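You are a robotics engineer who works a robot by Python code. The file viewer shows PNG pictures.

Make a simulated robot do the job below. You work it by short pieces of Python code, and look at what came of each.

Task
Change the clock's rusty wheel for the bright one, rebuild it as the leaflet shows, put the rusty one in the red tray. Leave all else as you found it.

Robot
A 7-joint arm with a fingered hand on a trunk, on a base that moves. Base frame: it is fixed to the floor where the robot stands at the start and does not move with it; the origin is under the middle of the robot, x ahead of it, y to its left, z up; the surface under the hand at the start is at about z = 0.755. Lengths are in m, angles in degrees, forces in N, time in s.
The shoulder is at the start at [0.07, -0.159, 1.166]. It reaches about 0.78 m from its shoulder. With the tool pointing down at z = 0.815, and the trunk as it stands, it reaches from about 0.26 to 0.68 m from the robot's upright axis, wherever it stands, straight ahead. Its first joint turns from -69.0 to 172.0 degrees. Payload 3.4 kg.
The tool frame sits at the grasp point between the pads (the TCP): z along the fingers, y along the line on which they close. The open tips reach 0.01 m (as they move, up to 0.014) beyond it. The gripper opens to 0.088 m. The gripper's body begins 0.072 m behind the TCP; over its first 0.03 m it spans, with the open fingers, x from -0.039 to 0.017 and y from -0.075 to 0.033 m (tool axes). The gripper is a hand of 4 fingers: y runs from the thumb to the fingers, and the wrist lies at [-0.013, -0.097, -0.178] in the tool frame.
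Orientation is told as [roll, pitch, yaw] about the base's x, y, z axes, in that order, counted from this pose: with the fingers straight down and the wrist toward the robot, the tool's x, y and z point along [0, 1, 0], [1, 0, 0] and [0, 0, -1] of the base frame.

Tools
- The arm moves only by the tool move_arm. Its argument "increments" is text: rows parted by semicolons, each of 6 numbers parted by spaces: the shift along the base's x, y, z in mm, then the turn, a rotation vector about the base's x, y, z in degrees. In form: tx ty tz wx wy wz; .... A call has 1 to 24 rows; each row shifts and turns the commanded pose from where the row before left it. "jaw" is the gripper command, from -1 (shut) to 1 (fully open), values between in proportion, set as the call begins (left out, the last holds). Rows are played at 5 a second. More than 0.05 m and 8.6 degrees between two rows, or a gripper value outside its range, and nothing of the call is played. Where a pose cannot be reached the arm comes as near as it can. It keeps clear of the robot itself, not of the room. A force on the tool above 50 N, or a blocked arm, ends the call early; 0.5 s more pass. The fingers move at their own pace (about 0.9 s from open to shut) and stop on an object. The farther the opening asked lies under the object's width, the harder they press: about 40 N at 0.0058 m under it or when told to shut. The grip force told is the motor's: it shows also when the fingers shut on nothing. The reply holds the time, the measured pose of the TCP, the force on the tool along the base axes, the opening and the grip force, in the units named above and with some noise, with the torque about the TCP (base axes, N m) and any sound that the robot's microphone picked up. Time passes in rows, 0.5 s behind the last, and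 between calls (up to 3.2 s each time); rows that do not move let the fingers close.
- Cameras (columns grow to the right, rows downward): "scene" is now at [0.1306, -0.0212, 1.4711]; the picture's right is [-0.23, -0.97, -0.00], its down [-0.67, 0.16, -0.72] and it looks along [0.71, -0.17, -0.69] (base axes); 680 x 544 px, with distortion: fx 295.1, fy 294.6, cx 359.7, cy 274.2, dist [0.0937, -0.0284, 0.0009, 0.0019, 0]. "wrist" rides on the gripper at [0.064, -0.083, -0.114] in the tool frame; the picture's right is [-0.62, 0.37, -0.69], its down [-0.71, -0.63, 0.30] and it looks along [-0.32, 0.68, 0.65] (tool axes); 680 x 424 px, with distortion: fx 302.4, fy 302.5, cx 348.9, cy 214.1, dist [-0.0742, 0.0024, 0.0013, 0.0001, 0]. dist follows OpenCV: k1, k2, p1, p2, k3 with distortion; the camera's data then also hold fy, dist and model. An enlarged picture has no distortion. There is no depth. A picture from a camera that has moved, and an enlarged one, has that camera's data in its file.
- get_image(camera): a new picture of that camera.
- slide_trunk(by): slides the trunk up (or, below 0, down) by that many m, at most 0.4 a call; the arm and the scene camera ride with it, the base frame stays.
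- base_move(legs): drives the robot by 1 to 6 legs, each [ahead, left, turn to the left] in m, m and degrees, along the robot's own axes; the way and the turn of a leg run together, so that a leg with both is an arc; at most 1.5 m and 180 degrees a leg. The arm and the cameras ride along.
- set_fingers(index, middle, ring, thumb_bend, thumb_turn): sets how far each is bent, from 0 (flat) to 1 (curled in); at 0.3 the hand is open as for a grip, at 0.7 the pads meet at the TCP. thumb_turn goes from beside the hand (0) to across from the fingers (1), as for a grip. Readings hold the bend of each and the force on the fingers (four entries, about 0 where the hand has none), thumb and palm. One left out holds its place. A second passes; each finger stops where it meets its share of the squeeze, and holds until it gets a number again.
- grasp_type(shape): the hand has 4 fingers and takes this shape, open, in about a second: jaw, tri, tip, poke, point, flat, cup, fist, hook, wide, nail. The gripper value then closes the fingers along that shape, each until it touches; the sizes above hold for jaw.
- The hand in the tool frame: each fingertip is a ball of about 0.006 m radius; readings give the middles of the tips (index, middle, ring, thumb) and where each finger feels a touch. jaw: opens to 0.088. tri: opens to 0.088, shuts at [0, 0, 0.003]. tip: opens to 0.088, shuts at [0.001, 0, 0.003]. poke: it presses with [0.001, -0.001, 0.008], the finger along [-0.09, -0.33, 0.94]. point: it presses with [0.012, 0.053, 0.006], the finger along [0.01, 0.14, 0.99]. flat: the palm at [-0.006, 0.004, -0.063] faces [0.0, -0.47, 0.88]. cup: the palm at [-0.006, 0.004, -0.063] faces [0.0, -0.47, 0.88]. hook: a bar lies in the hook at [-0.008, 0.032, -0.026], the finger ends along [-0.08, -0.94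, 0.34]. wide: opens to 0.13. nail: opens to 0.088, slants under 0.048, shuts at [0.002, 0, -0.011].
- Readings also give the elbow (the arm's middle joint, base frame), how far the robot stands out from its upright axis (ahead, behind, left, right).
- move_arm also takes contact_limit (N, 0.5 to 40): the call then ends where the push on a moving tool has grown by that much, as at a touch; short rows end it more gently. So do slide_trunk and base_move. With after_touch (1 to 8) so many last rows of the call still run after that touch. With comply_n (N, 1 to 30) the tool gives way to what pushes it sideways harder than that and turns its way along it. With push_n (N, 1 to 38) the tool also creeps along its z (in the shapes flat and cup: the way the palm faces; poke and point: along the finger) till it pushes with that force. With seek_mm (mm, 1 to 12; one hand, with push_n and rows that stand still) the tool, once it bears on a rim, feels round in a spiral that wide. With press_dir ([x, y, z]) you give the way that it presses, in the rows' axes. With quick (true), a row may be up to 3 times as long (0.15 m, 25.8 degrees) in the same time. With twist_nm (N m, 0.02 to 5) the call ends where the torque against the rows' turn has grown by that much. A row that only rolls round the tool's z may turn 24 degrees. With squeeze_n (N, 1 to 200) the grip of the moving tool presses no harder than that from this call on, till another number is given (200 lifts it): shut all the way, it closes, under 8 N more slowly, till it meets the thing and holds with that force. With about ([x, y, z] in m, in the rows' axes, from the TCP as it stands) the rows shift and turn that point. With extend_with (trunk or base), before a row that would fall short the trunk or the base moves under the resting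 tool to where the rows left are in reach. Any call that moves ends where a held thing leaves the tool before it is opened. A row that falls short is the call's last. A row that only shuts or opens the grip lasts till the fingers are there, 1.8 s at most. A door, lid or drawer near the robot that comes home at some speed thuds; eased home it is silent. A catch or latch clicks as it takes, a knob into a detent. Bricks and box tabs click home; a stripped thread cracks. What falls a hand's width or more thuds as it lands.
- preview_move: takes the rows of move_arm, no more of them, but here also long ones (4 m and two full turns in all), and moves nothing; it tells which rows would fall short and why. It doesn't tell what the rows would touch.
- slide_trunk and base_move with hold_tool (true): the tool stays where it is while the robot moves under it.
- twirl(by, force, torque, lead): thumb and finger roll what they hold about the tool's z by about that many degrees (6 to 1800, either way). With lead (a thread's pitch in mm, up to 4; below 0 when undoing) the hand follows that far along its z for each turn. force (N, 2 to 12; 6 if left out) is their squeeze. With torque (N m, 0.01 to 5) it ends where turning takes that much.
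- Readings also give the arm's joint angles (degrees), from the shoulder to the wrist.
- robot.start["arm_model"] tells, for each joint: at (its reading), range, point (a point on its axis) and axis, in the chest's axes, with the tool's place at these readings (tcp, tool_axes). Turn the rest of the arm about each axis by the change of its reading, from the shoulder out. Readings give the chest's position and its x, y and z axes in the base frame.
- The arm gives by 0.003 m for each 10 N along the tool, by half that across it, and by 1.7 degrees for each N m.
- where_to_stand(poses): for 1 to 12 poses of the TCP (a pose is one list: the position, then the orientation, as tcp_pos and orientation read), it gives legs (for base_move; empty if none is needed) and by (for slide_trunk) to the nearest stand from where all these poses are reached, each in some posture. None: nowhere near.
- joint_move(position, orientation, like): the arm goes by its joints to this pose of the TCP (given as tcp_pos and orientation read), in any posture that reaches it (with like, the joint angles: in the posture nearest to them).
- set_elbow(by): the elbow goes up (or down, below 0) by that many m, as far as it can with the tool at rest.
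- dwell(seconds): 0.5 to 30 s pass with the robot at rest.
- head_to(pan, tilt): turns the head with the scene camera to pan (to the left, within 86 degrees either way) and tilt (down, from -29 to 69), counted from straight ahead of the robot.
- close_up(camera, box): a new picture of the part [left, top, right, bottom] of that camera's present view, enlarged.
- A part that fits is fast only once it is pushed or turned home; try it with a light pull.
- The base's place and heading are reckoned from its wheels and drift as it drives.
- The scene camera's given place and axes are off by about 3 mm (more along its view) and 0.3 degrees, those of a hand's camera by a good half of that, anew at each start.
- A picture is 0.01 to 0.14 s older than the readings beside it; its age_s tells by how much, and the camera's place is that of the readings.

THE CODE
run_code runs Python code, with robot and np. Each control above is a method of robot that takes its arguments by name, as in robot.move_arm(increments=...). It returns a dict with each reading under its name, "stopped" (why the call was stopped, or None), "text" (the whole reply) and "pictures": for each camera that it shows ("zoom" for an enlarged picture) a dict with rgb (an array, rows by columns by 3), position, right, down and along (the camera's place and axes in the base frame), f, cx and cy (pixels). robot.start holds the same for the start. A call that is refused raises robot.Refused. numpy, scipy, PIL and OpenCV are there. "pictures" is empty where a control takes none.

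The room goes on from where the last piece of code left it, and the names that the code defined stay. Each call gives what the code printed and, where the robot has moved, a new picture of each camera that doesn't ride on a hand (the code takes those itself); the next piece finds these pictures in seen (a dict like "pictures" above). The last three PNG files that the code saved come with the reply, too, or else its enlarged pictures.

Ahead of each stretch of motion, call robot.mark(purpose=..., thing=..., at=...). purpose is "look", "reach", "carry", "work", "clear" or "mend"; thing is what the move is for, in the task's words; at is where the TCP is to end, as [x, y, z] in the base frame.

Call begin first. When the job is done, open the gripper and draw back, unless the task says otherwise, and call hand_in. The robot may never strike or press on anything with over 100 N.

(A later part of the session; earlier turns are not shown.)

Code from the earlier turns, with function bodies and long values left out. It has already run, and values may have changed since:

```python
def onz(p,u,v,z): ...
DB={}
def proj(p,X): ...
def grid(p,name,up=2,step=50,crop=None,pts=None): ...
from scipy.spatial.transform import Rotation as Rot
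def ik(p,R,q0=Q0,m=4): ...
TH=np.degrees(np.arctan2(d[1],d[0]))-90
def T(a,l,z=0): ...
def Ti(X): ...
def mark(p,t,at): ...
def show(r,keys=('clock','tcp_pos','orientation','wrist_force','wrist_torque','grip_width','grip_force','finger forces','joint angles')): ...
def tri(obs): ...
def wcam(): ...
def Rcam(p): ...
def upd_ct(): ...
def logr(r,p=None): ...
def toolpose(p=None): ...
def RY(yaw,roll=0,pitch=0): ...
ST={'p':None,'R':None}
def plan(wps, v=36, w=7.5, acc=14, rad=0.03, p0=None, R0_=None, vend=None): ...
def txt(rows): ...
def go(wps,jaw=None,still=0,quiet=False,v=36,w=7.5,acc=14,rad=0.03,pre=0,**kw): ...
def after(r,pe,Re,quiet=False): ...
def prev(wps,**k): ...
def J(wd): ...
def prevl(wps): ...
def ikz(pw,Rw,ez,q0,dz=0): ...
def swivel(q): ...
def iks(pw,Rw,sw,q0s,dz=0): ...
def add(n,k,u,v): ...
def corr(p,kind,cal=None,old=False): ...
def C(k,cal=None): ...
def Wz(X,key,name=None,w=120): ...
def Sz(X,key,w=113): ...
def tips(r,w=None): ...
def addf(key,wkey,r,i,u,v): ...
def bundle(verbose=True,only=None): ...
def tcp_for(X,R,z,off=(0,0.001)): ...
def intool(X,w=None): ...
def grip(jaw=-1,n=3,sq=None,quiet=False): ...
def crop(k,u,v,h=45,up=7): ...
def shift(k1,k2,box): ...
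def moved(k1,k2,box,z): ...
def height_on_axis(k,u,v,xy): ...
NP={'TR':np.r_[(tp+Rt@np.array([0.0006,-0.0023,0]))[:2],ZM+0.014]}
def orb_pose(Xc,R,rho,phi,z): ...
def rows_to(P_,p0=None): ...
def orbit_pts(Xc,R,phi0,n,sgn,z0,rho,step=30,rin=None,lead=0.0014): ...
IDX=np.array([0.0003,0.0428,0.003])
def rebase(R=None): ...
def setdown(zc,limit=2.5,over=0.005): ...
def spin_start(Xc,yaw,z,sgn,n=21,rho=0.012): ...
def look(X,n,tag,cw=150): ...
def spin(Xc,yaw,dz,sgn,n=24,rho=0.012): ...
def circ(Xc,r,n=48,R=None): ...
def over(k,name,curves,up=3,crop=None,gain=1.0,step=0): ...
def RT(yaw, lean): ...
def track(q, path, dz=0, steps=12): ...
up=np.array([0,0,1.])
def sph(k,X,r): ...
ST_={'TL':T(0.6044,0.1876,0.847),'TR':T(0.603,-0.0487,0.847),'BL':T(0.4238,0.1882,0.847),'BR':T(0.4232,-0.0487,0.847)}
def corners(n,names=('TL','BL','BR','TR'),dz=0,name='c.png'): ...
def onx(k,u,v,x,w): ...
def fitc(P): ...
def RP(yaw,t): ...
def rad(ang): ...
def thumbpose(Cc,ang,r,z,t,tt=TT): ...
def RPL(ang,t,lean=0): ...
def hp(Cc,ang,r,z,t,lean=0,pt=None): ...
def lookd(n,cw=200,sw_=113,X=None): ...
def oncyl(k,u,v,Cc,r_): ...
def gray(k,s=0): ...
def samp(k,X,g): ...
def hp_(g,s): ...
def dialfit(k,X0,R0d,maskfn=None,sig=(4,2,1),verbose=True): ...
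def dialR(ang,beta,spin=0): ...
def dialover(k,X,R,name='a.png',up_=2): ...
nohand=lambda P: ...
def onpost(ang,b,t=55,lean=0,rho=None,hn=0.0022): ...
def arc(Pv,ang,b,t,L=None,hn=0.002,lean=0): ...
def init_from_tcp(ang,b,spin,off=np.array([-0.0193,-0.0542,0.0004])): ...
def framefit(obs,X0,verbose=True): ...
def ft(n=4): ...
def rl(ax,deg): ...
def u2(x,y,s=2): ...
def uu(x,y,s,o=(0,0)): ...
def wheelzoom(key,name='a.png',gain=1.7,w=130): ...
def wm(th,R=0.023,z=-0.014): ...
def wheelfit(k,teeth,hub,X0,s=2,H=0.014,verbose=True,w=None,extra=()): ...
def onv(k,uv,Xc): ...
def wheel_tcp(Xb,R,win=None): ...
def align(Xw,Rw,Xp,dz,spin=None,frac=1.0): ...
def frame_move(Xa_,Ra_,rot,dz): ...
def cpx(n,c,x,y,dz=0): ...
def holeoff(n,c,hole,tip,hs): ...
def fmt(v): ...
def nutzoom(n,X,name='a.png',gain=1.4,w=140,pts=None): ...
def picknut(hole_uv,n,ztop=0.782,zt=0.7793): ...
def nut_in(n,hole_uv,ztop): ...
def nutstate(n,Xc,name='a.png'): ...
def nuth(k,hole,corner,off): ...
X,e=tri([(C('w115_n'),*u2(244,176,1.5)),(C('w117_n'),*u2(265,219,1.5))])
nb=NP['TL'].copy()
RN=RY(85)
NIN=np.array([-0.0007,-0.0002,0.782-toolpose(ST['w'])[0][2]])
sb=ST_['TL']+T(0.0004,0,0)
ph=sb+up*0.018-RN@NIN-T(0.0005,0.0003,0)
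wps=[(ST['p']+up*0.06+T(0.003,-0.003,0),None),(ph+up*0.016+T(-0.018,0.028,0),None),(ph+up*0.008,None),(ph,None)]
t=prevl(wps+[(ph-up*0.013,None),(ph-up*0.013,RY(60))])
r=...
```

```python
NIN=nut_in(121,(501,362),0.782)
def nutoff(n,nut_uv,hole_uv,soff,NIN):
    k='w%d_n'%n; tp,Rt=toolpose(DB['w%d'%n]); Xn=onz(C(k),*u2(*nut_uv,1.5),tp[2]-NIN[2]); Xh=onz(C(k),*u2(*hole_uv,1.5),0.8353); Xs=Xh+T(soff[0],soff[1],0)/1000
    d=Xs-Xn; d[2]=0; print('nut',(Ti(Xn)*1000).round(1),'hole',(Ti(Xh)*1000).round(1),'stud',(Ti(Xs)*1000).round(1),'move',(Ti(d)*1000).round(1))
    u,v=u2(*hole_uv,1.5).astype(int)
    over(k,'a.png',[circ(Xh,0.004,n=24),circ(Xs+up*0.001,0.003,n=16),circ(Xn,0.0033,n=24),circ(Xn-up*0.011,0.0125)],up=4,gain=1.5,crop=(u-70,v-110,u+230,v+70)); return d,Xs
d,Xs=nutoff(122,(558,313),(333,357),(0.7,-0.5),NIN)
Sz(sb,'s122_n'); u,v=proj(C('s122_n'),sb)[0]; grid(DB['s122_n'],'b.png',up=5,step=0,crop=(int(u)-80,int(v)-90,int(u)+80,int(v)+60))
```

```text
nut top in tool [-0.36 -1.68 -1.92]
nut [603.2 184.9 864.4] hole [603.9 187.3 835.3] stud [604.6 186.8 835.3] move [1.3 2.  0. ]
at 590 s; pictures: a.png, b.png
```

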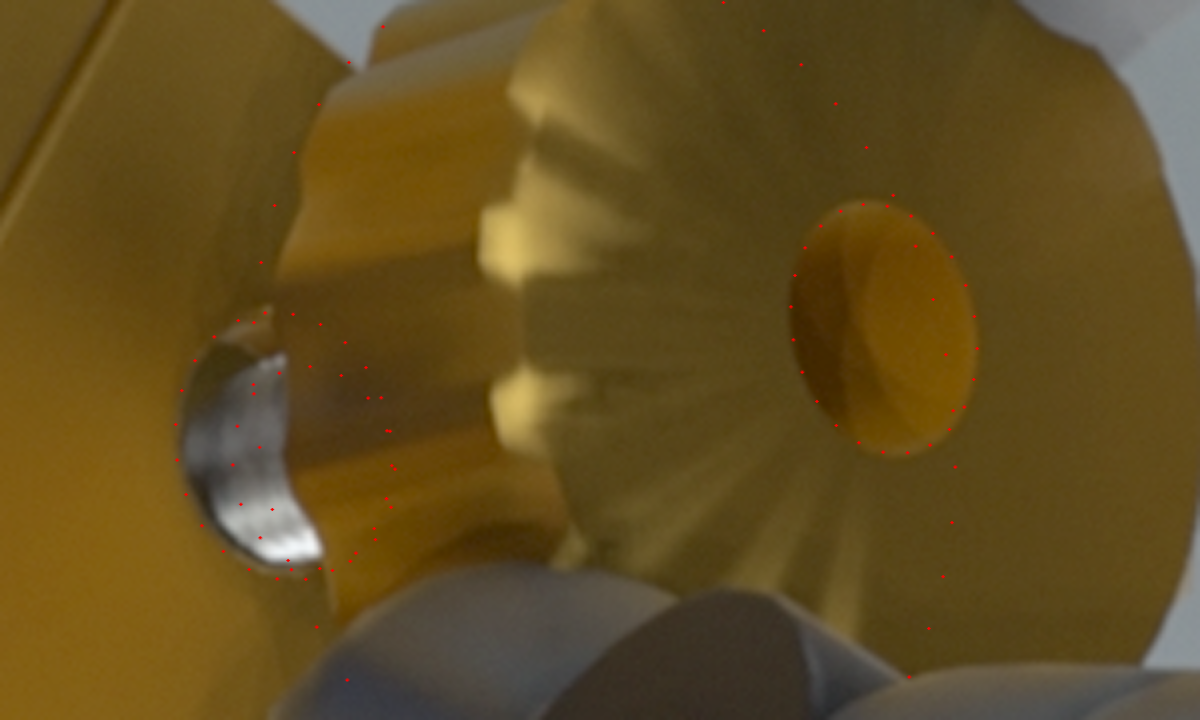

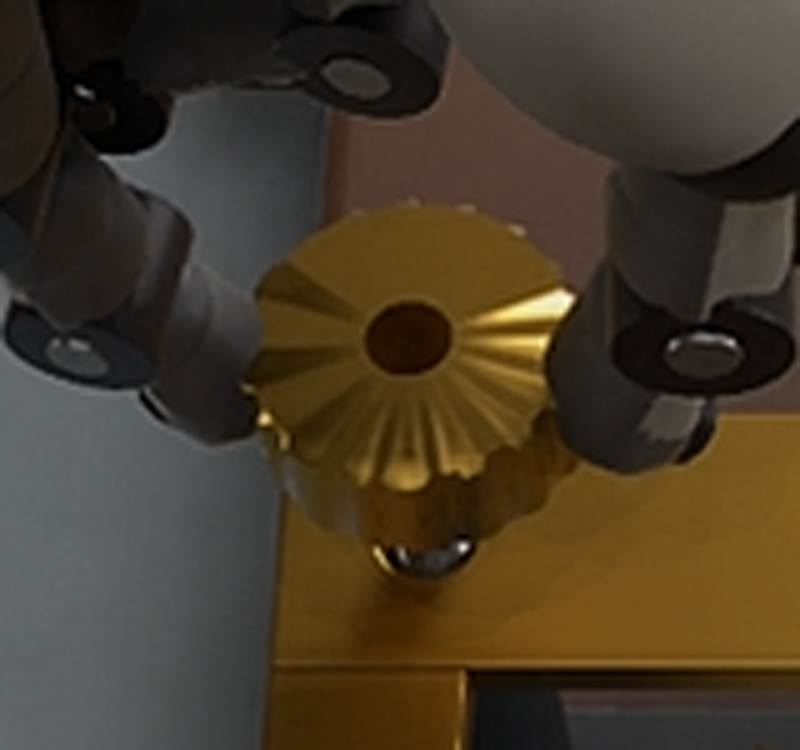

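```python
o=(int(u)-80,int(v)-90)
a=onz(C('s122_n'),*uu(408,338,5,o),0.8644); b=onz(C('s122_n'),*uu(424,532,5,o),0.8353)+T(0.0007,-0.0005,0); ds=b-a; ds[2]=0; print((Ti(ds)*1000).round(1))
def lowernut(d,dz=0.0145):
    p=ST['p']+d
    r=go([(p-up*0.0008,None),(p-up*dz,None)],v=2.2,acc=1.5,still=1,contact_limit=3,rad=0.0007); print(r.get('touch')); return r
if np.linalg.norm(ds-d)<0.0015:
    r=lowernut((d+ds)/2); nutzoom(123,sb+up*0.004)
```

```text
[1.6 2.3 0. ]
table pose [604.5 189.8 851.6] err [-0.6  0.1  3. ] rot err [ 0.13  0.05 -0.05]
clock: 592.6 | wrist_force: [-1.0, -0.4, 0.7] | wrist_torque: [0.0, 0.01, 0.02] | grip_width: 0.0194 | grip_force: 6.8 | finger forces: [6.8, 0.1, 0.1, 0.0, 7.3, 0.0] | joint angles: [84.9, 17.1, 70.2, 77.5, -65.9, -36.1, -39.4] | stopped: stopped in row 10: the force on the tool changed by as much as was asked; the commanded pose now lies on the row's line, as far along as the tool got
   > touch: [[0.0011, 0.0109, 0.0033], -, -, [0.0009, -0.0135, 0.0017]]
   > joints allow a turn about the tool's z of: [10.0, -60.0]
   > stopped in row 10: the force on the tool changed by as much as was asked; the commanded pose now lies on the row's line, as far along as the tool got
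[[0.0011, 0.0109, 0.0033], None, None, [0.0009, -0.0135, 0.0017]]
at 593 s; pictures: scene, a.png
```

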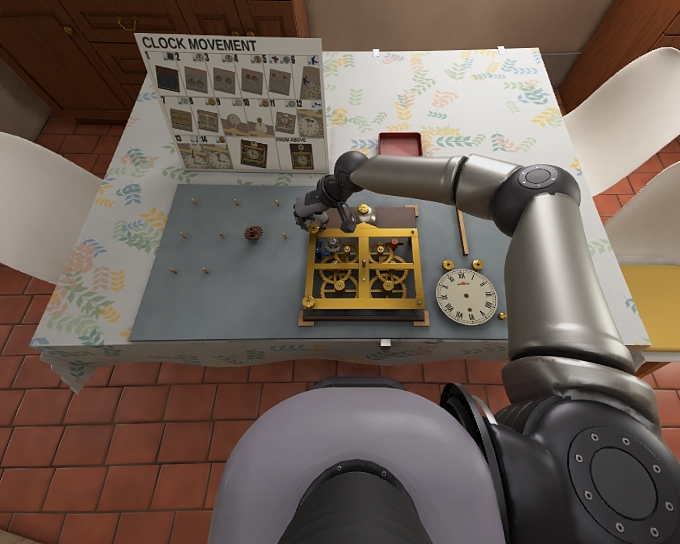

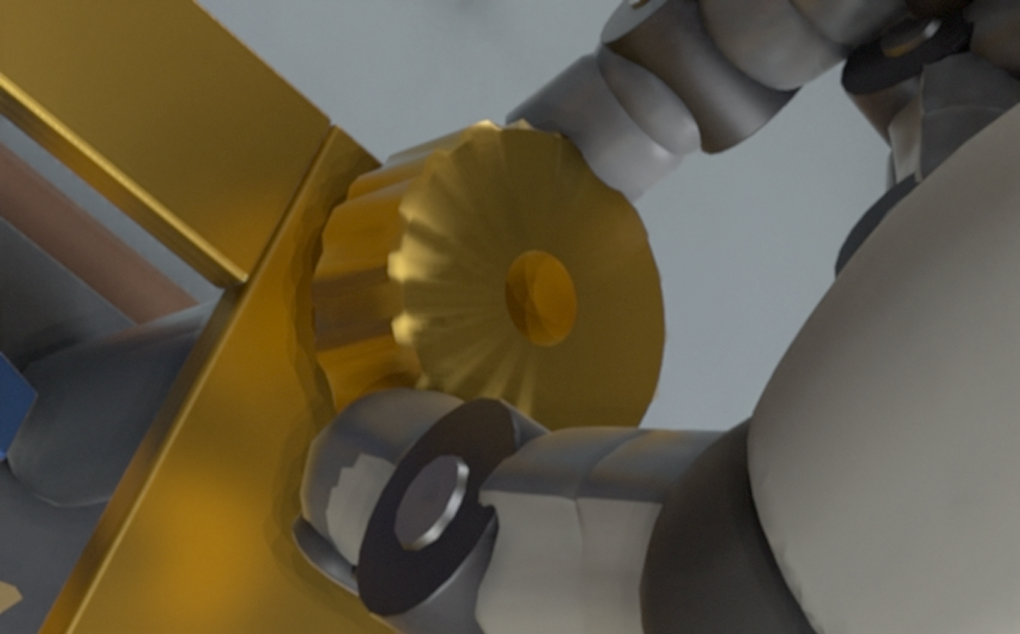

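```python
def startnut(n,hole_uv,yaw_to,NIN):
    tp,Rt=toolpose(ST['w']); XN=onz(C('w%d_n'%n),*u2(*hole_uv,1.5),tp[2]-NIN[2]); print((Ti(XN)*1000).round(1))
    mark('work','frame nut',np.r_[XN[:2],0.848])
    y0=np.degrees(np.arctan2(Rt[1,1],Rt[0,1]))-TH
    Q=rl(up,yaw_to-y0); R2=Q@ST['R']; p2=XN+Q@(tp-XN)+(ST['p']-tp)+T(0,0,-0.0003)
    r=go([(p2,R2)],v=36,w=7.5,acc=36,still=0)
    r=grip(J(0.072),1,quiet=True); return XN
YN=60
XN=startnut(123,(541,298),YN,NIN)
nutstate(124,XN,'a.png')
r=spin_start(XN,YN,0.8515,-1)
r=spin(XN,YN,-0.001,-1)
nutstate(125,XN,'b.png')
```

```text
[604.5 188.2 853.5]
table pose [605.5 190.2 850.8] err [ 0.3  0.5 -0.5] rot err [ 0.25 -0.12  0.18]
clock: 594.1 | wrist_force: [-1.2, 2.1, 2.5] | wrist_torque: [0.01, 0.03, 0.02] | grip_width: 0.0193 | grip_force: 7.3 | finger forces: [7.7, 0.0, 0.1, 0.1, 6.8, 0.0] | joint angles: [103.4, 8.9, 44.6, 89.0, -92.2, -12.1, 26.2] | stopped: None
   > touch: [[0.001, 0.0117, 0.0034], -, -, [0.0001, -0.0132, 0.002]]
   > joints allow a turn about the tool's z of: [0.0, 0.0]
table pose [589.2 162.8 851. ] err [-0.2  1.5  0.5] rot err [0.23 0.05 0.24]
clock: 601.0 | wrist_force: [0.1, 0.5, 0.4] | wrist_torque: [-0.02, -0.03, 0.05] | grip_width: 0.0737 | grip_force: 0.0 | finger forces: [1.3, 0.0, 0.1, 0.0, 0.0, 0.1] | joint angles: [104.1, 15.1, 44.8, 96.1, -105.2, -13.1, 35.5] | stopped: None
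   > touch: [[-0.0014, 0.0426, 0.0002], -, -, -]
   > joints allow a turn about the tool's z of: [170.0, 0.0]
table pose [590.1 162.6 851. ] err [0.7 1.3 1.5] rot err [ 0.16 -0.04  0.18]
clock: 606.6 | wrist_force: [0.9, 0.8, -0.3] | wrist_torque: [-0.01, 0.07, -0.04] | grip_width: 0.067 | grip_force: 0.0 | finger forces: [1.0, 0.1, 0.0, 0.1, 0.1, 0.1] | joint angles: [103.3, 15.9, 45.9, 96.2, -105.5, -14.1, 35.0] | stopped: None
   > touch: [[-0.0005, 0.0421, 0.0013], -, -, -]
   > joints allow a turn about the tool's z of: [170.0, 0.0]
at 607 s; pictures: scene, a.png, b.png
```

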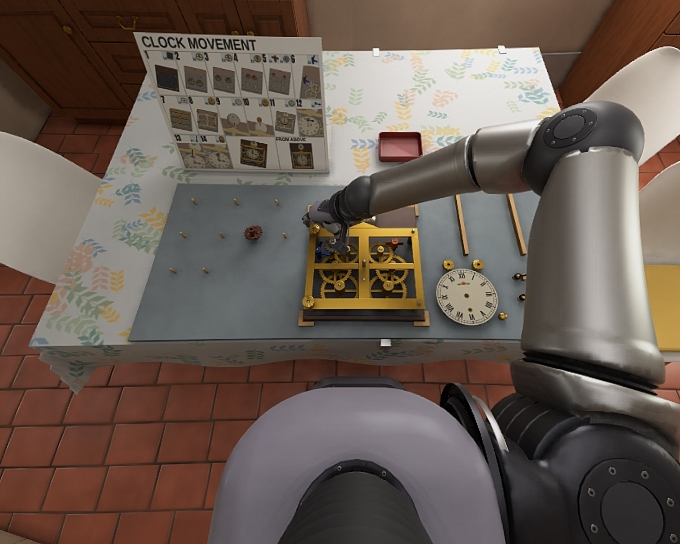

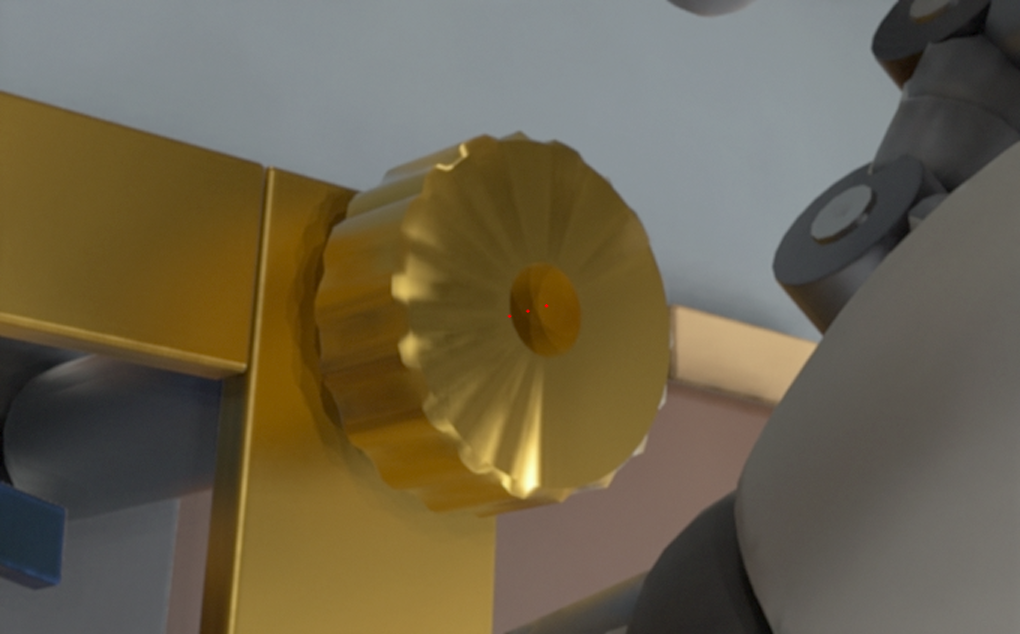

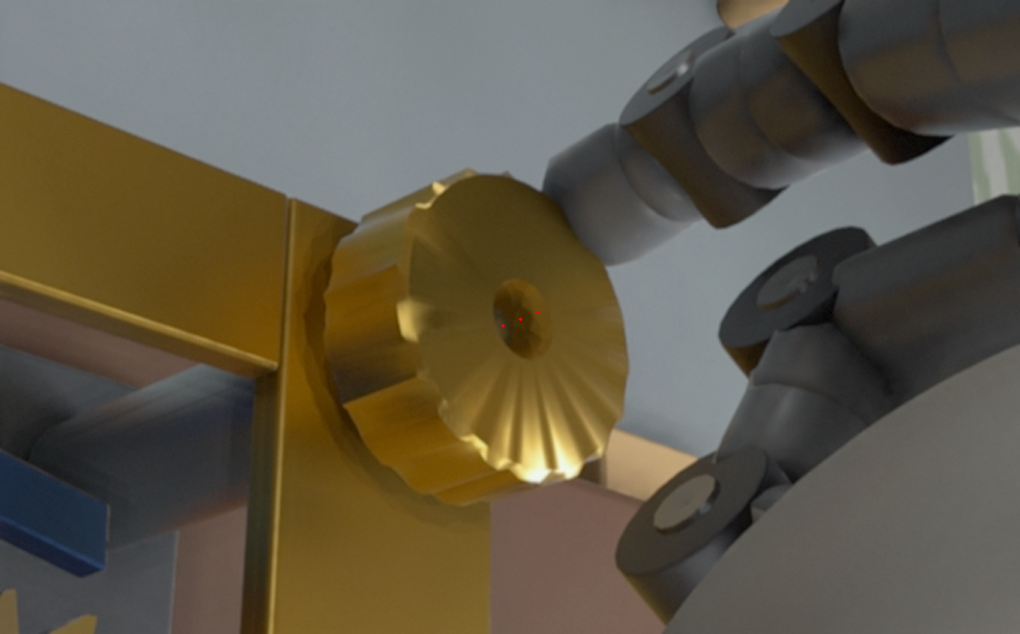

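```python
nuth('w124_n',(545,310),(268,167),(12.5,-11.2)); nuth('w125_n',(522,318),(291,198),(12.5,-11.2))
def nuttorque(r,XN):
    tp,Rt=toolpose(ST['w']); t=r.get('touch'); F=-np.array(r['wrist_force'])
    if t and t[0] is not None:
        c=tp+Rt@np.array(t[0]); rr=c-XN; print('contact phi',round(np.degrees(np.arctan2(*Ti(rr)[[1,0]]))),'F',Ti(F).round(1),'torque on nut',round(np.cross(rr,F)[2],3))
def spinlim(XN,yaw,dz,n=24,lim=12):
    PP=orbit_pts(XN,RY(yaw),yaw,n,-1,ST['p'][2]+dz,0.012,step=30,lead=0)
    r=robot.move_arm(increments=txt(rows_to(PP)),contact_limit=lim); after(r,PP[-1],RY(yaw)); nuttorque(r,XN); return r
r=spinlim(XN,YN,-0.0025)
nutstate(126,XN,'a.png')
```

```text
w124_n axis [604.5 188.4 835.3] nut top [604.69 187.91 852.7 ]
w125_n axis [605.4 189.  835.3] nut top [605.57 188.78 850.15]
table pose [589.3 163.6 849.1] err [-0.1  2.2  2.1] rot err [ 0.28 -0.05  0.25]
clock: 613.2 | wrist_force: [0.6, 2.0, 1.1] | wrist_torque: [0.01, -0.03, 0.07] | grip_width: 0.0739 | grip_force: 0.0 | finger forces: [3.4, 0.0, 0.0, 0.0, 0.0, 0.0] | joint angles: [102.1, 16.4, 47.0, 96.0, -106.5, -14.9, 34.7] | stopped: None
   > touch: [[-0.0005, 0.0408, 0.0018], -, -, -]
   > joints allow a turn about the tool's z of: [170.0, 0.0]
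contact phi 63 F [-0.2 -2.1 -1.1] torque on nut -0.009
at 613 s; pictures: scene, a.png
```

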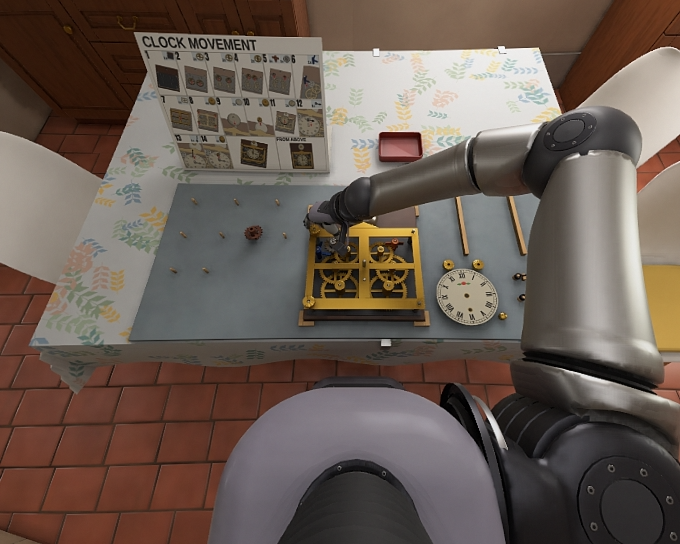

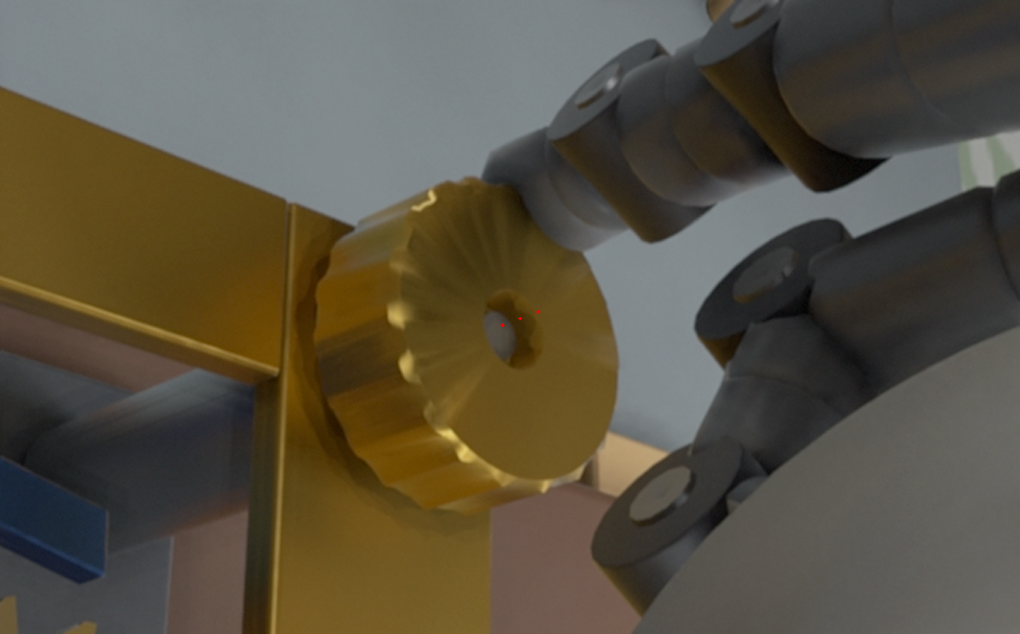

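```python
nuth('w126_n',(513,328),(291,203),(12.5,-11.2))
r=spinlim(XN,YN,-0.0005)
nutstate(127,XN,'a.png')
```

```text
w126_n axis [605.8 188.5 835.3] nut top [605.9  188.3  848.86]
table pose [582.6 135.3 845.6] err [ -6.8 -26.   -0.9] rot err [-0.36  0.02 -1.64]
clock: 615.8 | wrist_force: [0.4, -8.5, -0.3] | wrist_torque: [0.03, 0.0, -0.25] | grip_width: 0.0699 | grip_force: 0.1 | finger forces: [8.1, 0.0, 0.0, 0.0, 0.0, 0.2] | joint angles: [101.3, 22.4, 48.0, 100.6, -114.2, -17.9, 39.1] | stopped: stopped in row 8: the force on the tool changed by as much as was asked; the commanded pose now lies on the row's line, as far along as the tool got
   > touch: [[0.0029, 0.0461, 0.0023], -, -, -]
   > joints allow a turn about the tool's z of: [170.0, 0.0]
   > stopped in row 8: the force on the tool changed by as much as was asked; the commanded pose now lies on the row's line, as far along as the tool got
contact phi -91 F [-2.   8.3  0.3] torque on nut -0.026
at 616 s; pictures: scene, a.png
```

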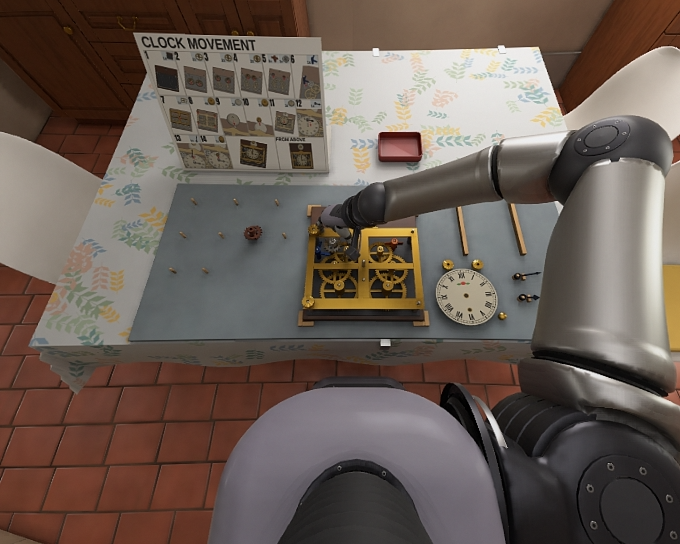

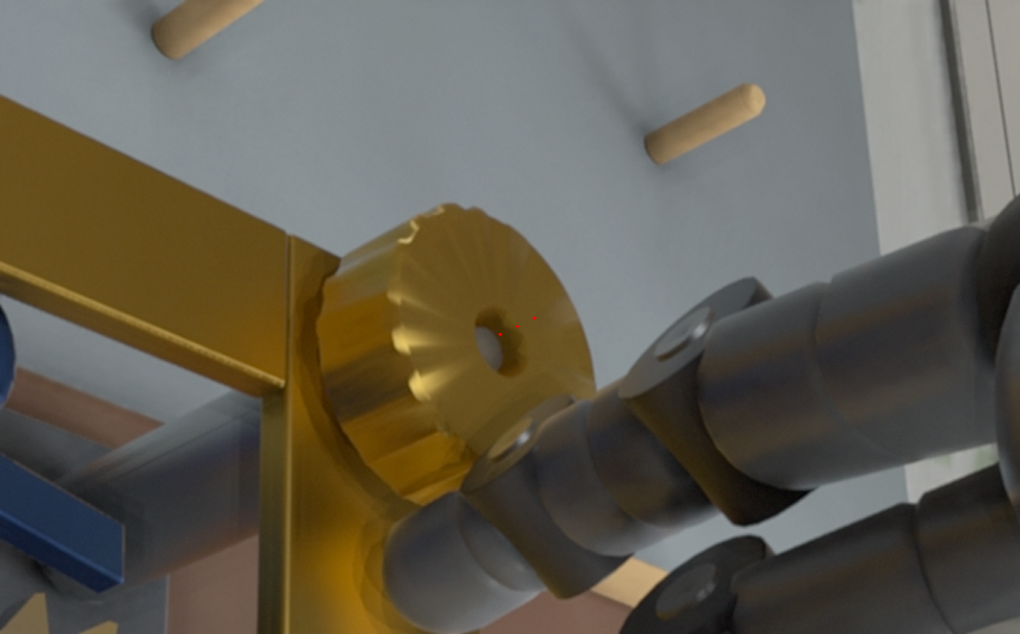

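```python
Xt=nuth('w127_n',(499,342),(290,236),(12.5,-11.2))
def snug(XN,yaw,n,back=None,turn=45,tq=0.13,sq=14):
    rebase(RY(yaw)); R=RY(yaw); pc=np.r_[XN[:2],0.8468]-R@np.array([0,-0.0005,0])
    p=ST['p']; idx=p+R@IDX; out=idx-XN; out[2]=0; out/=np.linalg.norm(out)
    wps=[(p+out*0.004+up*0.004,None),(p+out*0.003+up*0.018,None),(pc+up*0.018,None)]
    r=go(wps,v=14,acc=8,rad=0.008,quiet=True)
    r=go([(pc,None)],v=6,acc=4,jaw=J(0.044),quiet=True,contact_limit=4); print(r['stopped'],(Ti(toolpose(ST['w'])[0])*1000).round(1))
    r=grip(-1,3,sq)
    nutzoom(n,np.r_[XN[:2],0.849],name='a.png')
    return r
XN=T(0.6050,0.1882,0.849)
r=snug(XN,YN,128)
```

```text
w127_n axis [604.8 187.6 835.3] nut top [604.81 187.61 848.61]
None [602.6 192.2 847.6]
table pose [602.5 192.2 847.8] err [-2.8  3.6  1. ] rot err [-0.18  0.01 -0.74]
clock: 621.7 | wrist_force: [-0.8, 0.0, 0.3] | wrist_torque: [0.0, -0.01, 0.06] | grip_width: 0.0163 | grip_force: 14.1 | finger forces: [12.8, 0.0, 0.0, 0.0, 13.2, 0.0] | joint angles: [101.0, 10.0, 47.5, 89.2, -99.5, -15.5, 31.7] | stopped: None
   > mean force: [-0.3, 0.11, 0.07]
   > touch: [[0.0002, 0.0086, 0.0028], -, -, [0.0, -0.0151, 0.0031]]
   > joints allow a turn about the tool's z of: [0.0, 0.0]
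   tips [[0.0007, 0.0126, 0.0027], [-0.0072, -0.0019, -0.045], [-0.0216, -0.0063, -0.0517], [0.0004, -0.0187, 0.0029]]
at 622 s; pictures: scene, a.png
```

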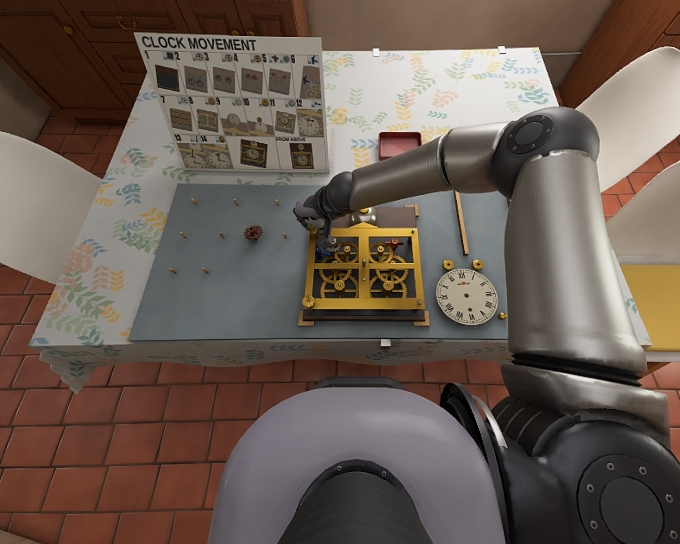

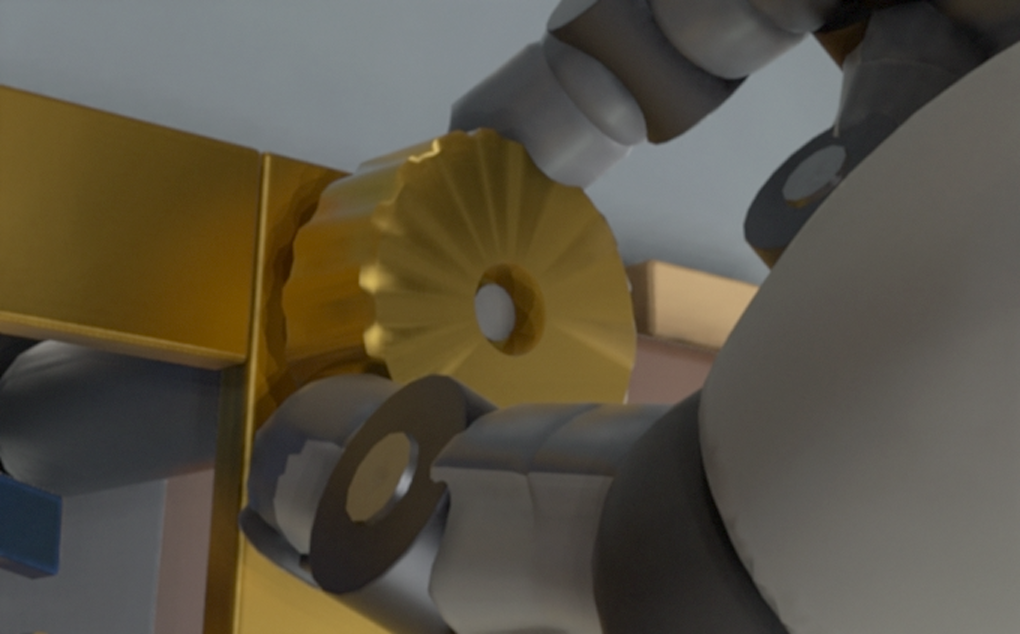

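```python
Xt=nuth('w128_n',(510,309),(264,153),(12.5,-11.2)); print(intool(Xt))
```

```text
w128_n axis [604.5 188.9 835.3] nut top [604.64 188.4  848.75]
[-3.8  -2.2  -0.93]
at 622 s; pictures: none, as the robot has not moved
```

```python
tp,Rt=toolpose(ST['w']); d=Xt-tp-Rt@np.array([-0.0002,-0.0007,0]); d[2]=-0.0008
r=go([(ST['p']+d,None)],v=3,acc=3,pre=1,jaw=J(0.032),quiet=True)
r=grip(-1,3,14); 
def twist(n,turn=35,tq=0.13,step=3.5):
    k=int(round(turn/step)); rows=np.zeros((k,6)); rows[:,5]=-step
    tp0,R0t=toolpose(ST['w'])
    r=robot.move_arm(increments=txt(rows),twist_nm=tq); after(r,ST['p'],rl(up,-k*step)@ST['R'])
    tp,Rt=toolpose(ST['w']); print('hand turned',np.degrees(Rot.from_matrix(Rt@R0t.T).as_rotvec()).round(1)); return r
nutzoom(129,np.r_[XN[:2],0.849],name='a.png')
r=twist(130)
nutzoom(130,np.r_[XN[:2],0.849],name='b.png')
```

```text
table pose [604.3 189.7 846.3] err [-3.3  4.2  0.3] rot err [-0.21  0.05 -0.74]
clock: 625.7 | wrist_force: [0.0, -0.6, 0.3] | wrist_torque: [0.03, 0.0, 0.04] | grip_width: 0.0181 | grip_force: 13.9 | finger forces: [12.6, 0.0, 0.1, 0.1, 13.1, 0.0] | joint angles: [101.0, 10.2, 47.3, 88.9, -98.5, -15.2, 30.4] | stopped: None
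   > mean force: [-0.25, -0.25, 0.07]
   > touch: [[0.0003, 0.0116, 0.0033], -, -, [0.0001, -0.0135, 0.0023]]
   > joints allow a turn about the tool's z of: [0.0, 0.0]
   tips [[0.0006, 0.0135, 0.0033], [-0.007, -0.0032, -0.0482], [-0.0207, -0.0064, -0.0543], [-0.0003, -0.0165, 0.0016]]
table pose [604.6 189.4 847.2] err [-2.9  3.9  1.2] rot err [-0.16  0.07 14.4 ]
clock: 628.0 | wrist_force: [-0.3, 1.7, -0.5] | wrist_torque: [0.01, -0.01, 0.15] | grip_width: 0.0167 | grip_force: 14.2 | finger forces: [15.6, 0.0, 0.1, 0.0, 14.0, 0.1] | joint angles: [95.4, 13.3, 56.1, 94.0, -128.2, -34.3, 69.0] | stopped: stopped in row 7: the torque grew by the amount asked; the commanded pose is now the measured one
   > touch: [[-0.0008, 0.0113, 0.003], -, -, [-0.0004, -0.013, 0.0021]]
   > joints allow a turn about the tool's z of: [120.0, -10.0]
   > stopped in row 7: the torque grew by the amount asked; the commanded pose is now the measured one
hand turned [  0.   -0.1 -19.9]
at 628 s; pictures: scene, a.png, b.png
```

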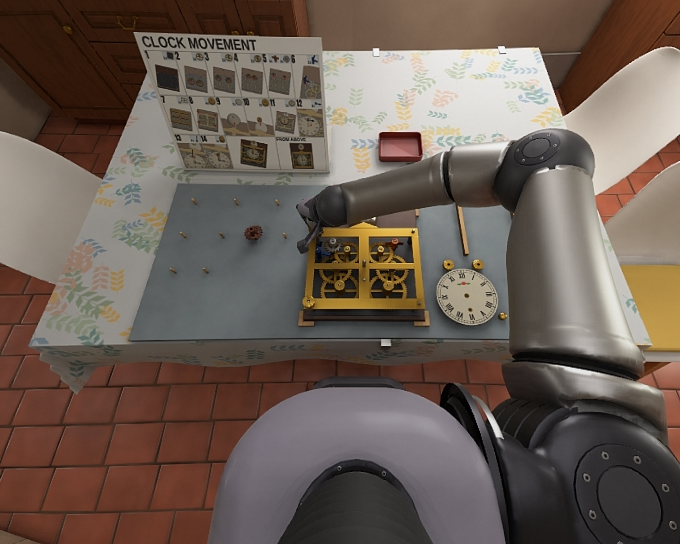

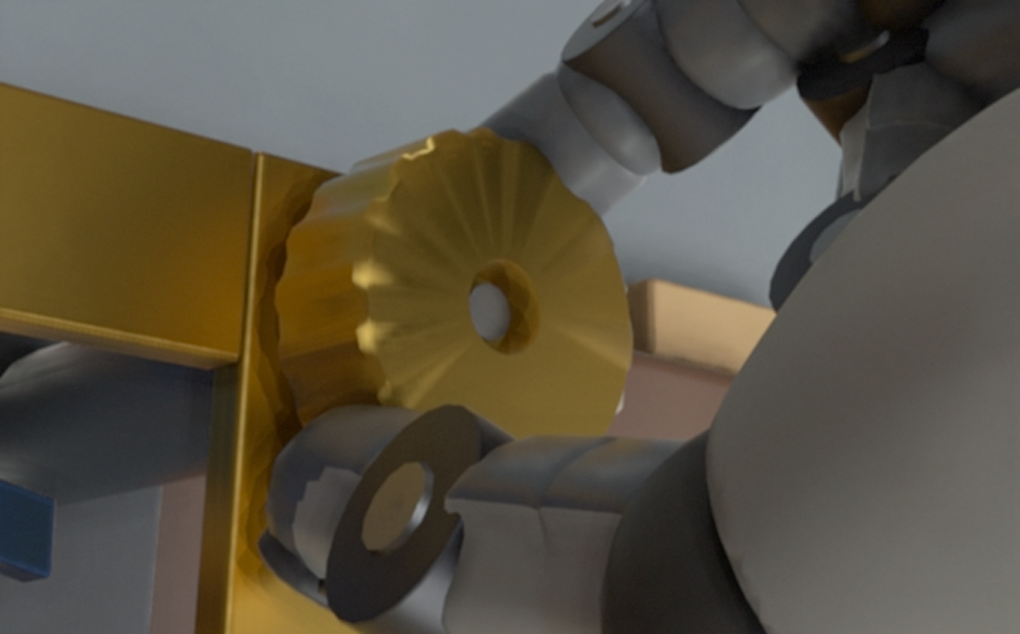

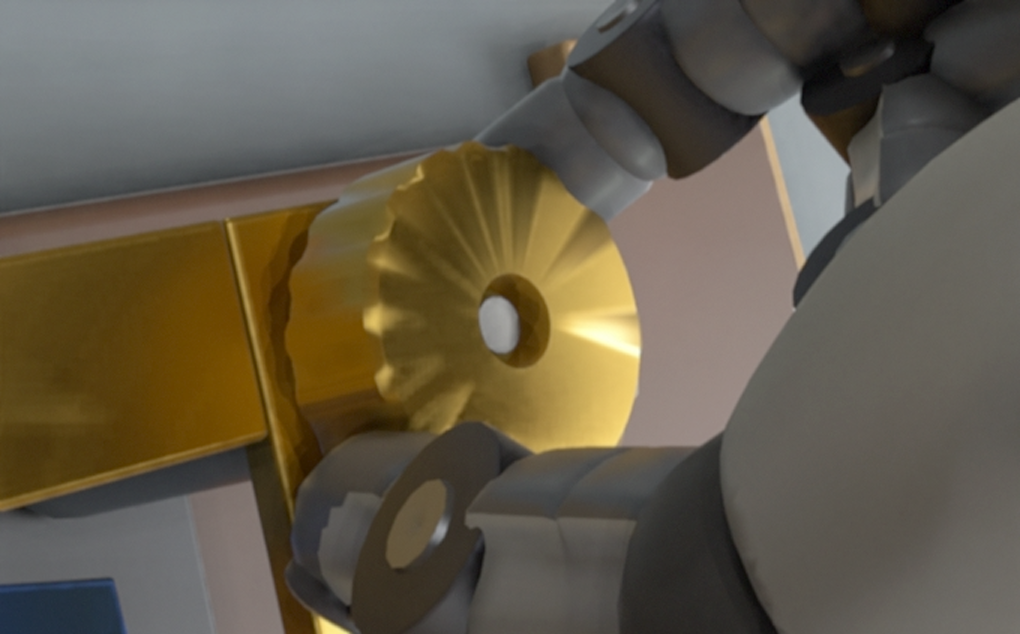

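```python
nb=NP['TR'].copy(); RN=RY(86)
wps=[(ST['p']+up*0.045,None),(T(0.56,-0.15,0.89),RN),(np.r_[nb[:2],0.83],RN),(np.r_[nb[:2],0.797],RN)]
sb=ST_['TR']
print(prevl(wps+[(np.r_[nb[:2],0.779],RN),(sb+up*0.03,RN),(sb+up*0.003,RN),(sb+up*0.003,RY(60))]))
for o_ in track(np.array(ST['last']['joint angles']),[(a,ST['R'] if b is None else b) for a,b in wps+[(np.r_[nb[:2],0.779],RN),(sb+up*0.03,RN),(sb+up*0.003,RN),(sb+up*0.003,RY(60)),(sb+up*0.003,RY(35))]]): print(o_)
```

```text
every row is in reach
(array([ 103.,   15.,   58.,   99., -120.,  -36.,   65.]), np.float64(0.0), 61)
(array([ 97.,  70.,  64.,  94., -50., -58., -81.]), np.float64(0.0), 75)
(array([ 88.,  72.,  62.,  84., -44., -58., -97.]), np.float64(0.0), 68)
(array([  83.,   69.,   62.,   80.,  -41.,  -55., -102.]), np.float64(0.0), 64)
(array([  80.,   67.,   62.,   77.,  -39.,  -54., -105.]), np.float64(0.0), 62)
(array([ 96.,  52.,  62.,  89., -47., -47., -72.]), np.float64(0.0), 70)
(array([ 92.,  50.,  62.,  87., -47., -45., -75.]), np.float64(0.0), 69)
(array([104.,  52.,  46., 100., -59., -22., -39.]), np.float64(0.0), 61)
(array([124.,  23.,   9., 109., -45.,  13.,  -8.]), np.float64(0.0), 21)
at 628 s; pictures: scene
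```

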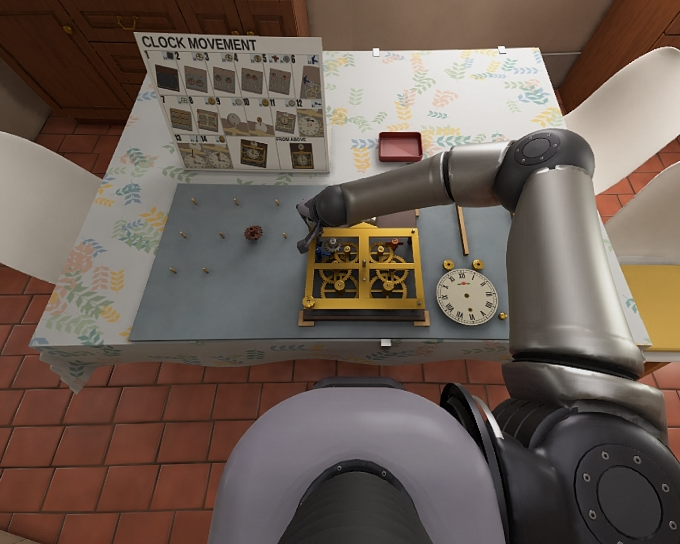

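```python
mark('clear','frame nut',wps[0][0])
r=grip(J(0.042),1,quiet=True)
mark('reach','frame nut',np.r_[nb[:2],0.779])
r=go(wps,v=40,acc=14,rad=0.025,still=1)
nutzoom(131,nb,pts=np.vstack([circ(nb,0.0125),nb,tips(r)]))
```

```text
table pose [ 541.4 -214.7  797. ] err [-0.  -1.5  0. ] rot err [ 0.3  -0.15 -0.27]
clock: 633.0 | wrist_force: [0.3, 0.4, -0.2] | wrist_torque: [-0.02, 0.03, -0.03] | grip_width: 0.0421 | grip_force: 0.0 | finger forces: [0.0, 0.0, 0.0, 0.0, 0.0, 0.0] | joint angles: [86.2, 67.6, 56.9, 79.2, -37.2, -53.7, -104.4] | stopped: None
   > joints allow a turn about the tool's z of: [40.0, -110.0]
at 633 s; pictures: scene, a.png
```

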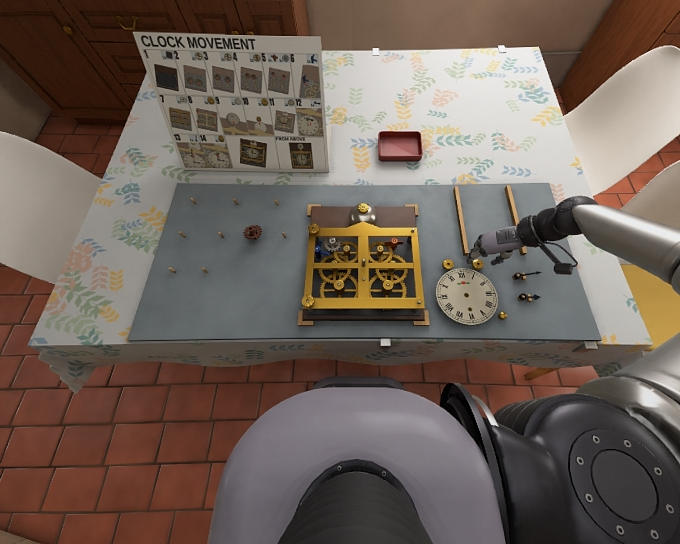

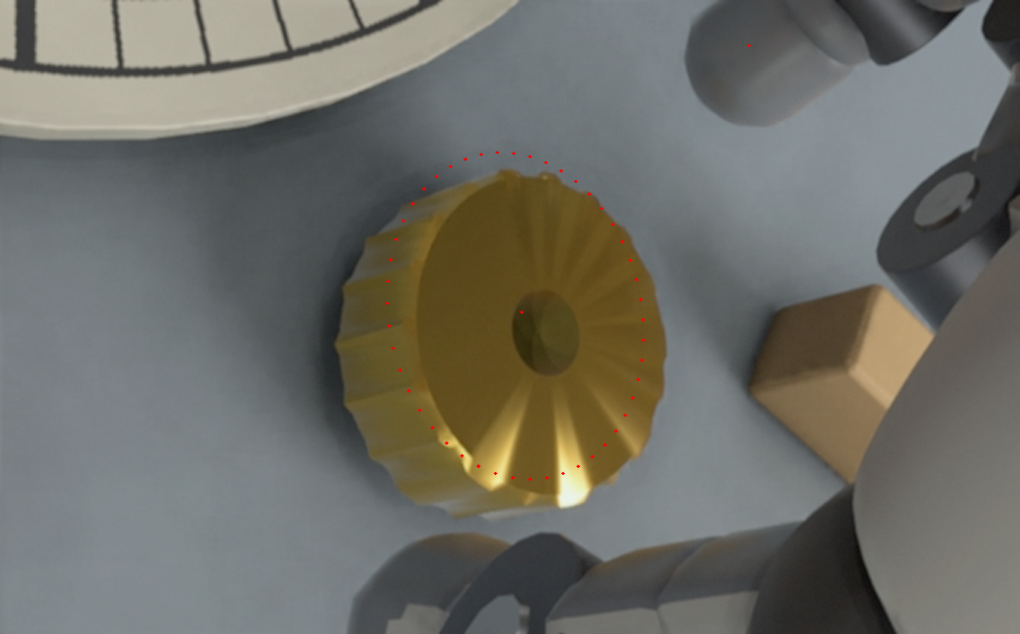

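```python
corners(131,name='c.png')
r=picknut((545,333),131)
nutzoom(132,nb,name='b.png')
NIN=np.array([-0.0005,-0.0006,toolpose(ST['w'])[0][2]-0.782]); print(NIN)
sb=ST_['TR']+T(0.0003,0,0); mark('carry','frame nut',np.r_[sb[:2],0.851])
ph=sb+up*0.018-RN@NIN-T(0.0,-0.0005,0)
wps=[(ST['p']+up*0.06+T(0.003,0.003,0),None),(ph+up*0.016+T(-0.014,-0.035,0),None),(ph+up*0.008,None),(ph,None)]
r=go(wps,v=28,acc=10,rad=0.02,still=1)
nutzoom(133,sb+up*0.01,pts=np.vstack([sb,circ(sb-up*0.0117,0.003,n=16)]))
```

```text
nut [ 544.2 -213.3  782. ] move [  2.5   1.4 -17.7]
None [0.0, -0.3, 0.4]
table pose [ 544.2 -213.7  778.5] err [ 0.3 -1.9 -0.8] rot err [ 0.16 -0.19 -0.24]
clock: 637.0 | wrist_force: [-0.5, 0.0, -0.2] | wrist_torque: [-0.02, 0.04, 0.02] | grip_width: 0.0174 | grip_force: 6.9 | finger forces: [7.0, 0.0, 0.0, 0.0, 7.0, 0.0] | joint angles: [83.0, 65.0, 57.2, 76.0, -34.8, -52.4, -107.1] | stopped: None
   > mean force: [0.07, 0.1, 0.07]
   > touch: [[0.0009, 0.009, 0.0043], -, -, [-0.0009, -0.015, 0.0017]]
   > joints allow a turn about the tool's z of: [50.0, -100.0]
   tips [[0.0002, 0.0131, 0.004], [-0.0071, -0.0032, -0.0483], [-0.0208, -0.0058, -0.054], [0.0001, -0.0192, 0.0019]]
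[-0.0005     -0.0006     -0.00354762]
table pose [602.2 -48.9 861.7] err [-0.6 -1.4  0.3] rot err [ 0.12 -0.08 -0.24]
clock: 639.8 | wrist_force: [1.0, -0.3, -1.6] | wrist_torque: [-0.02, 0.0, -0.02] | grip_width: 0.0174 | grip_force: 7.0 | finger forces: [7.0, 0.1, 0.1, 0.1, 7.0, 0.0] | joint angles: [93.8, 50.4, 60.2, 87.5, -45.4, -45.2, -75.0] | stopped: None
   > touch: [[0.001, 0.0101, 0.0046], -, -, [-0.001, -0.0149, 0.001]]
   > joints allow a turn about the tool's z of: [30.0, -120.0]
at 640 s; pictures: scene, c.png, b.png, a.png
```

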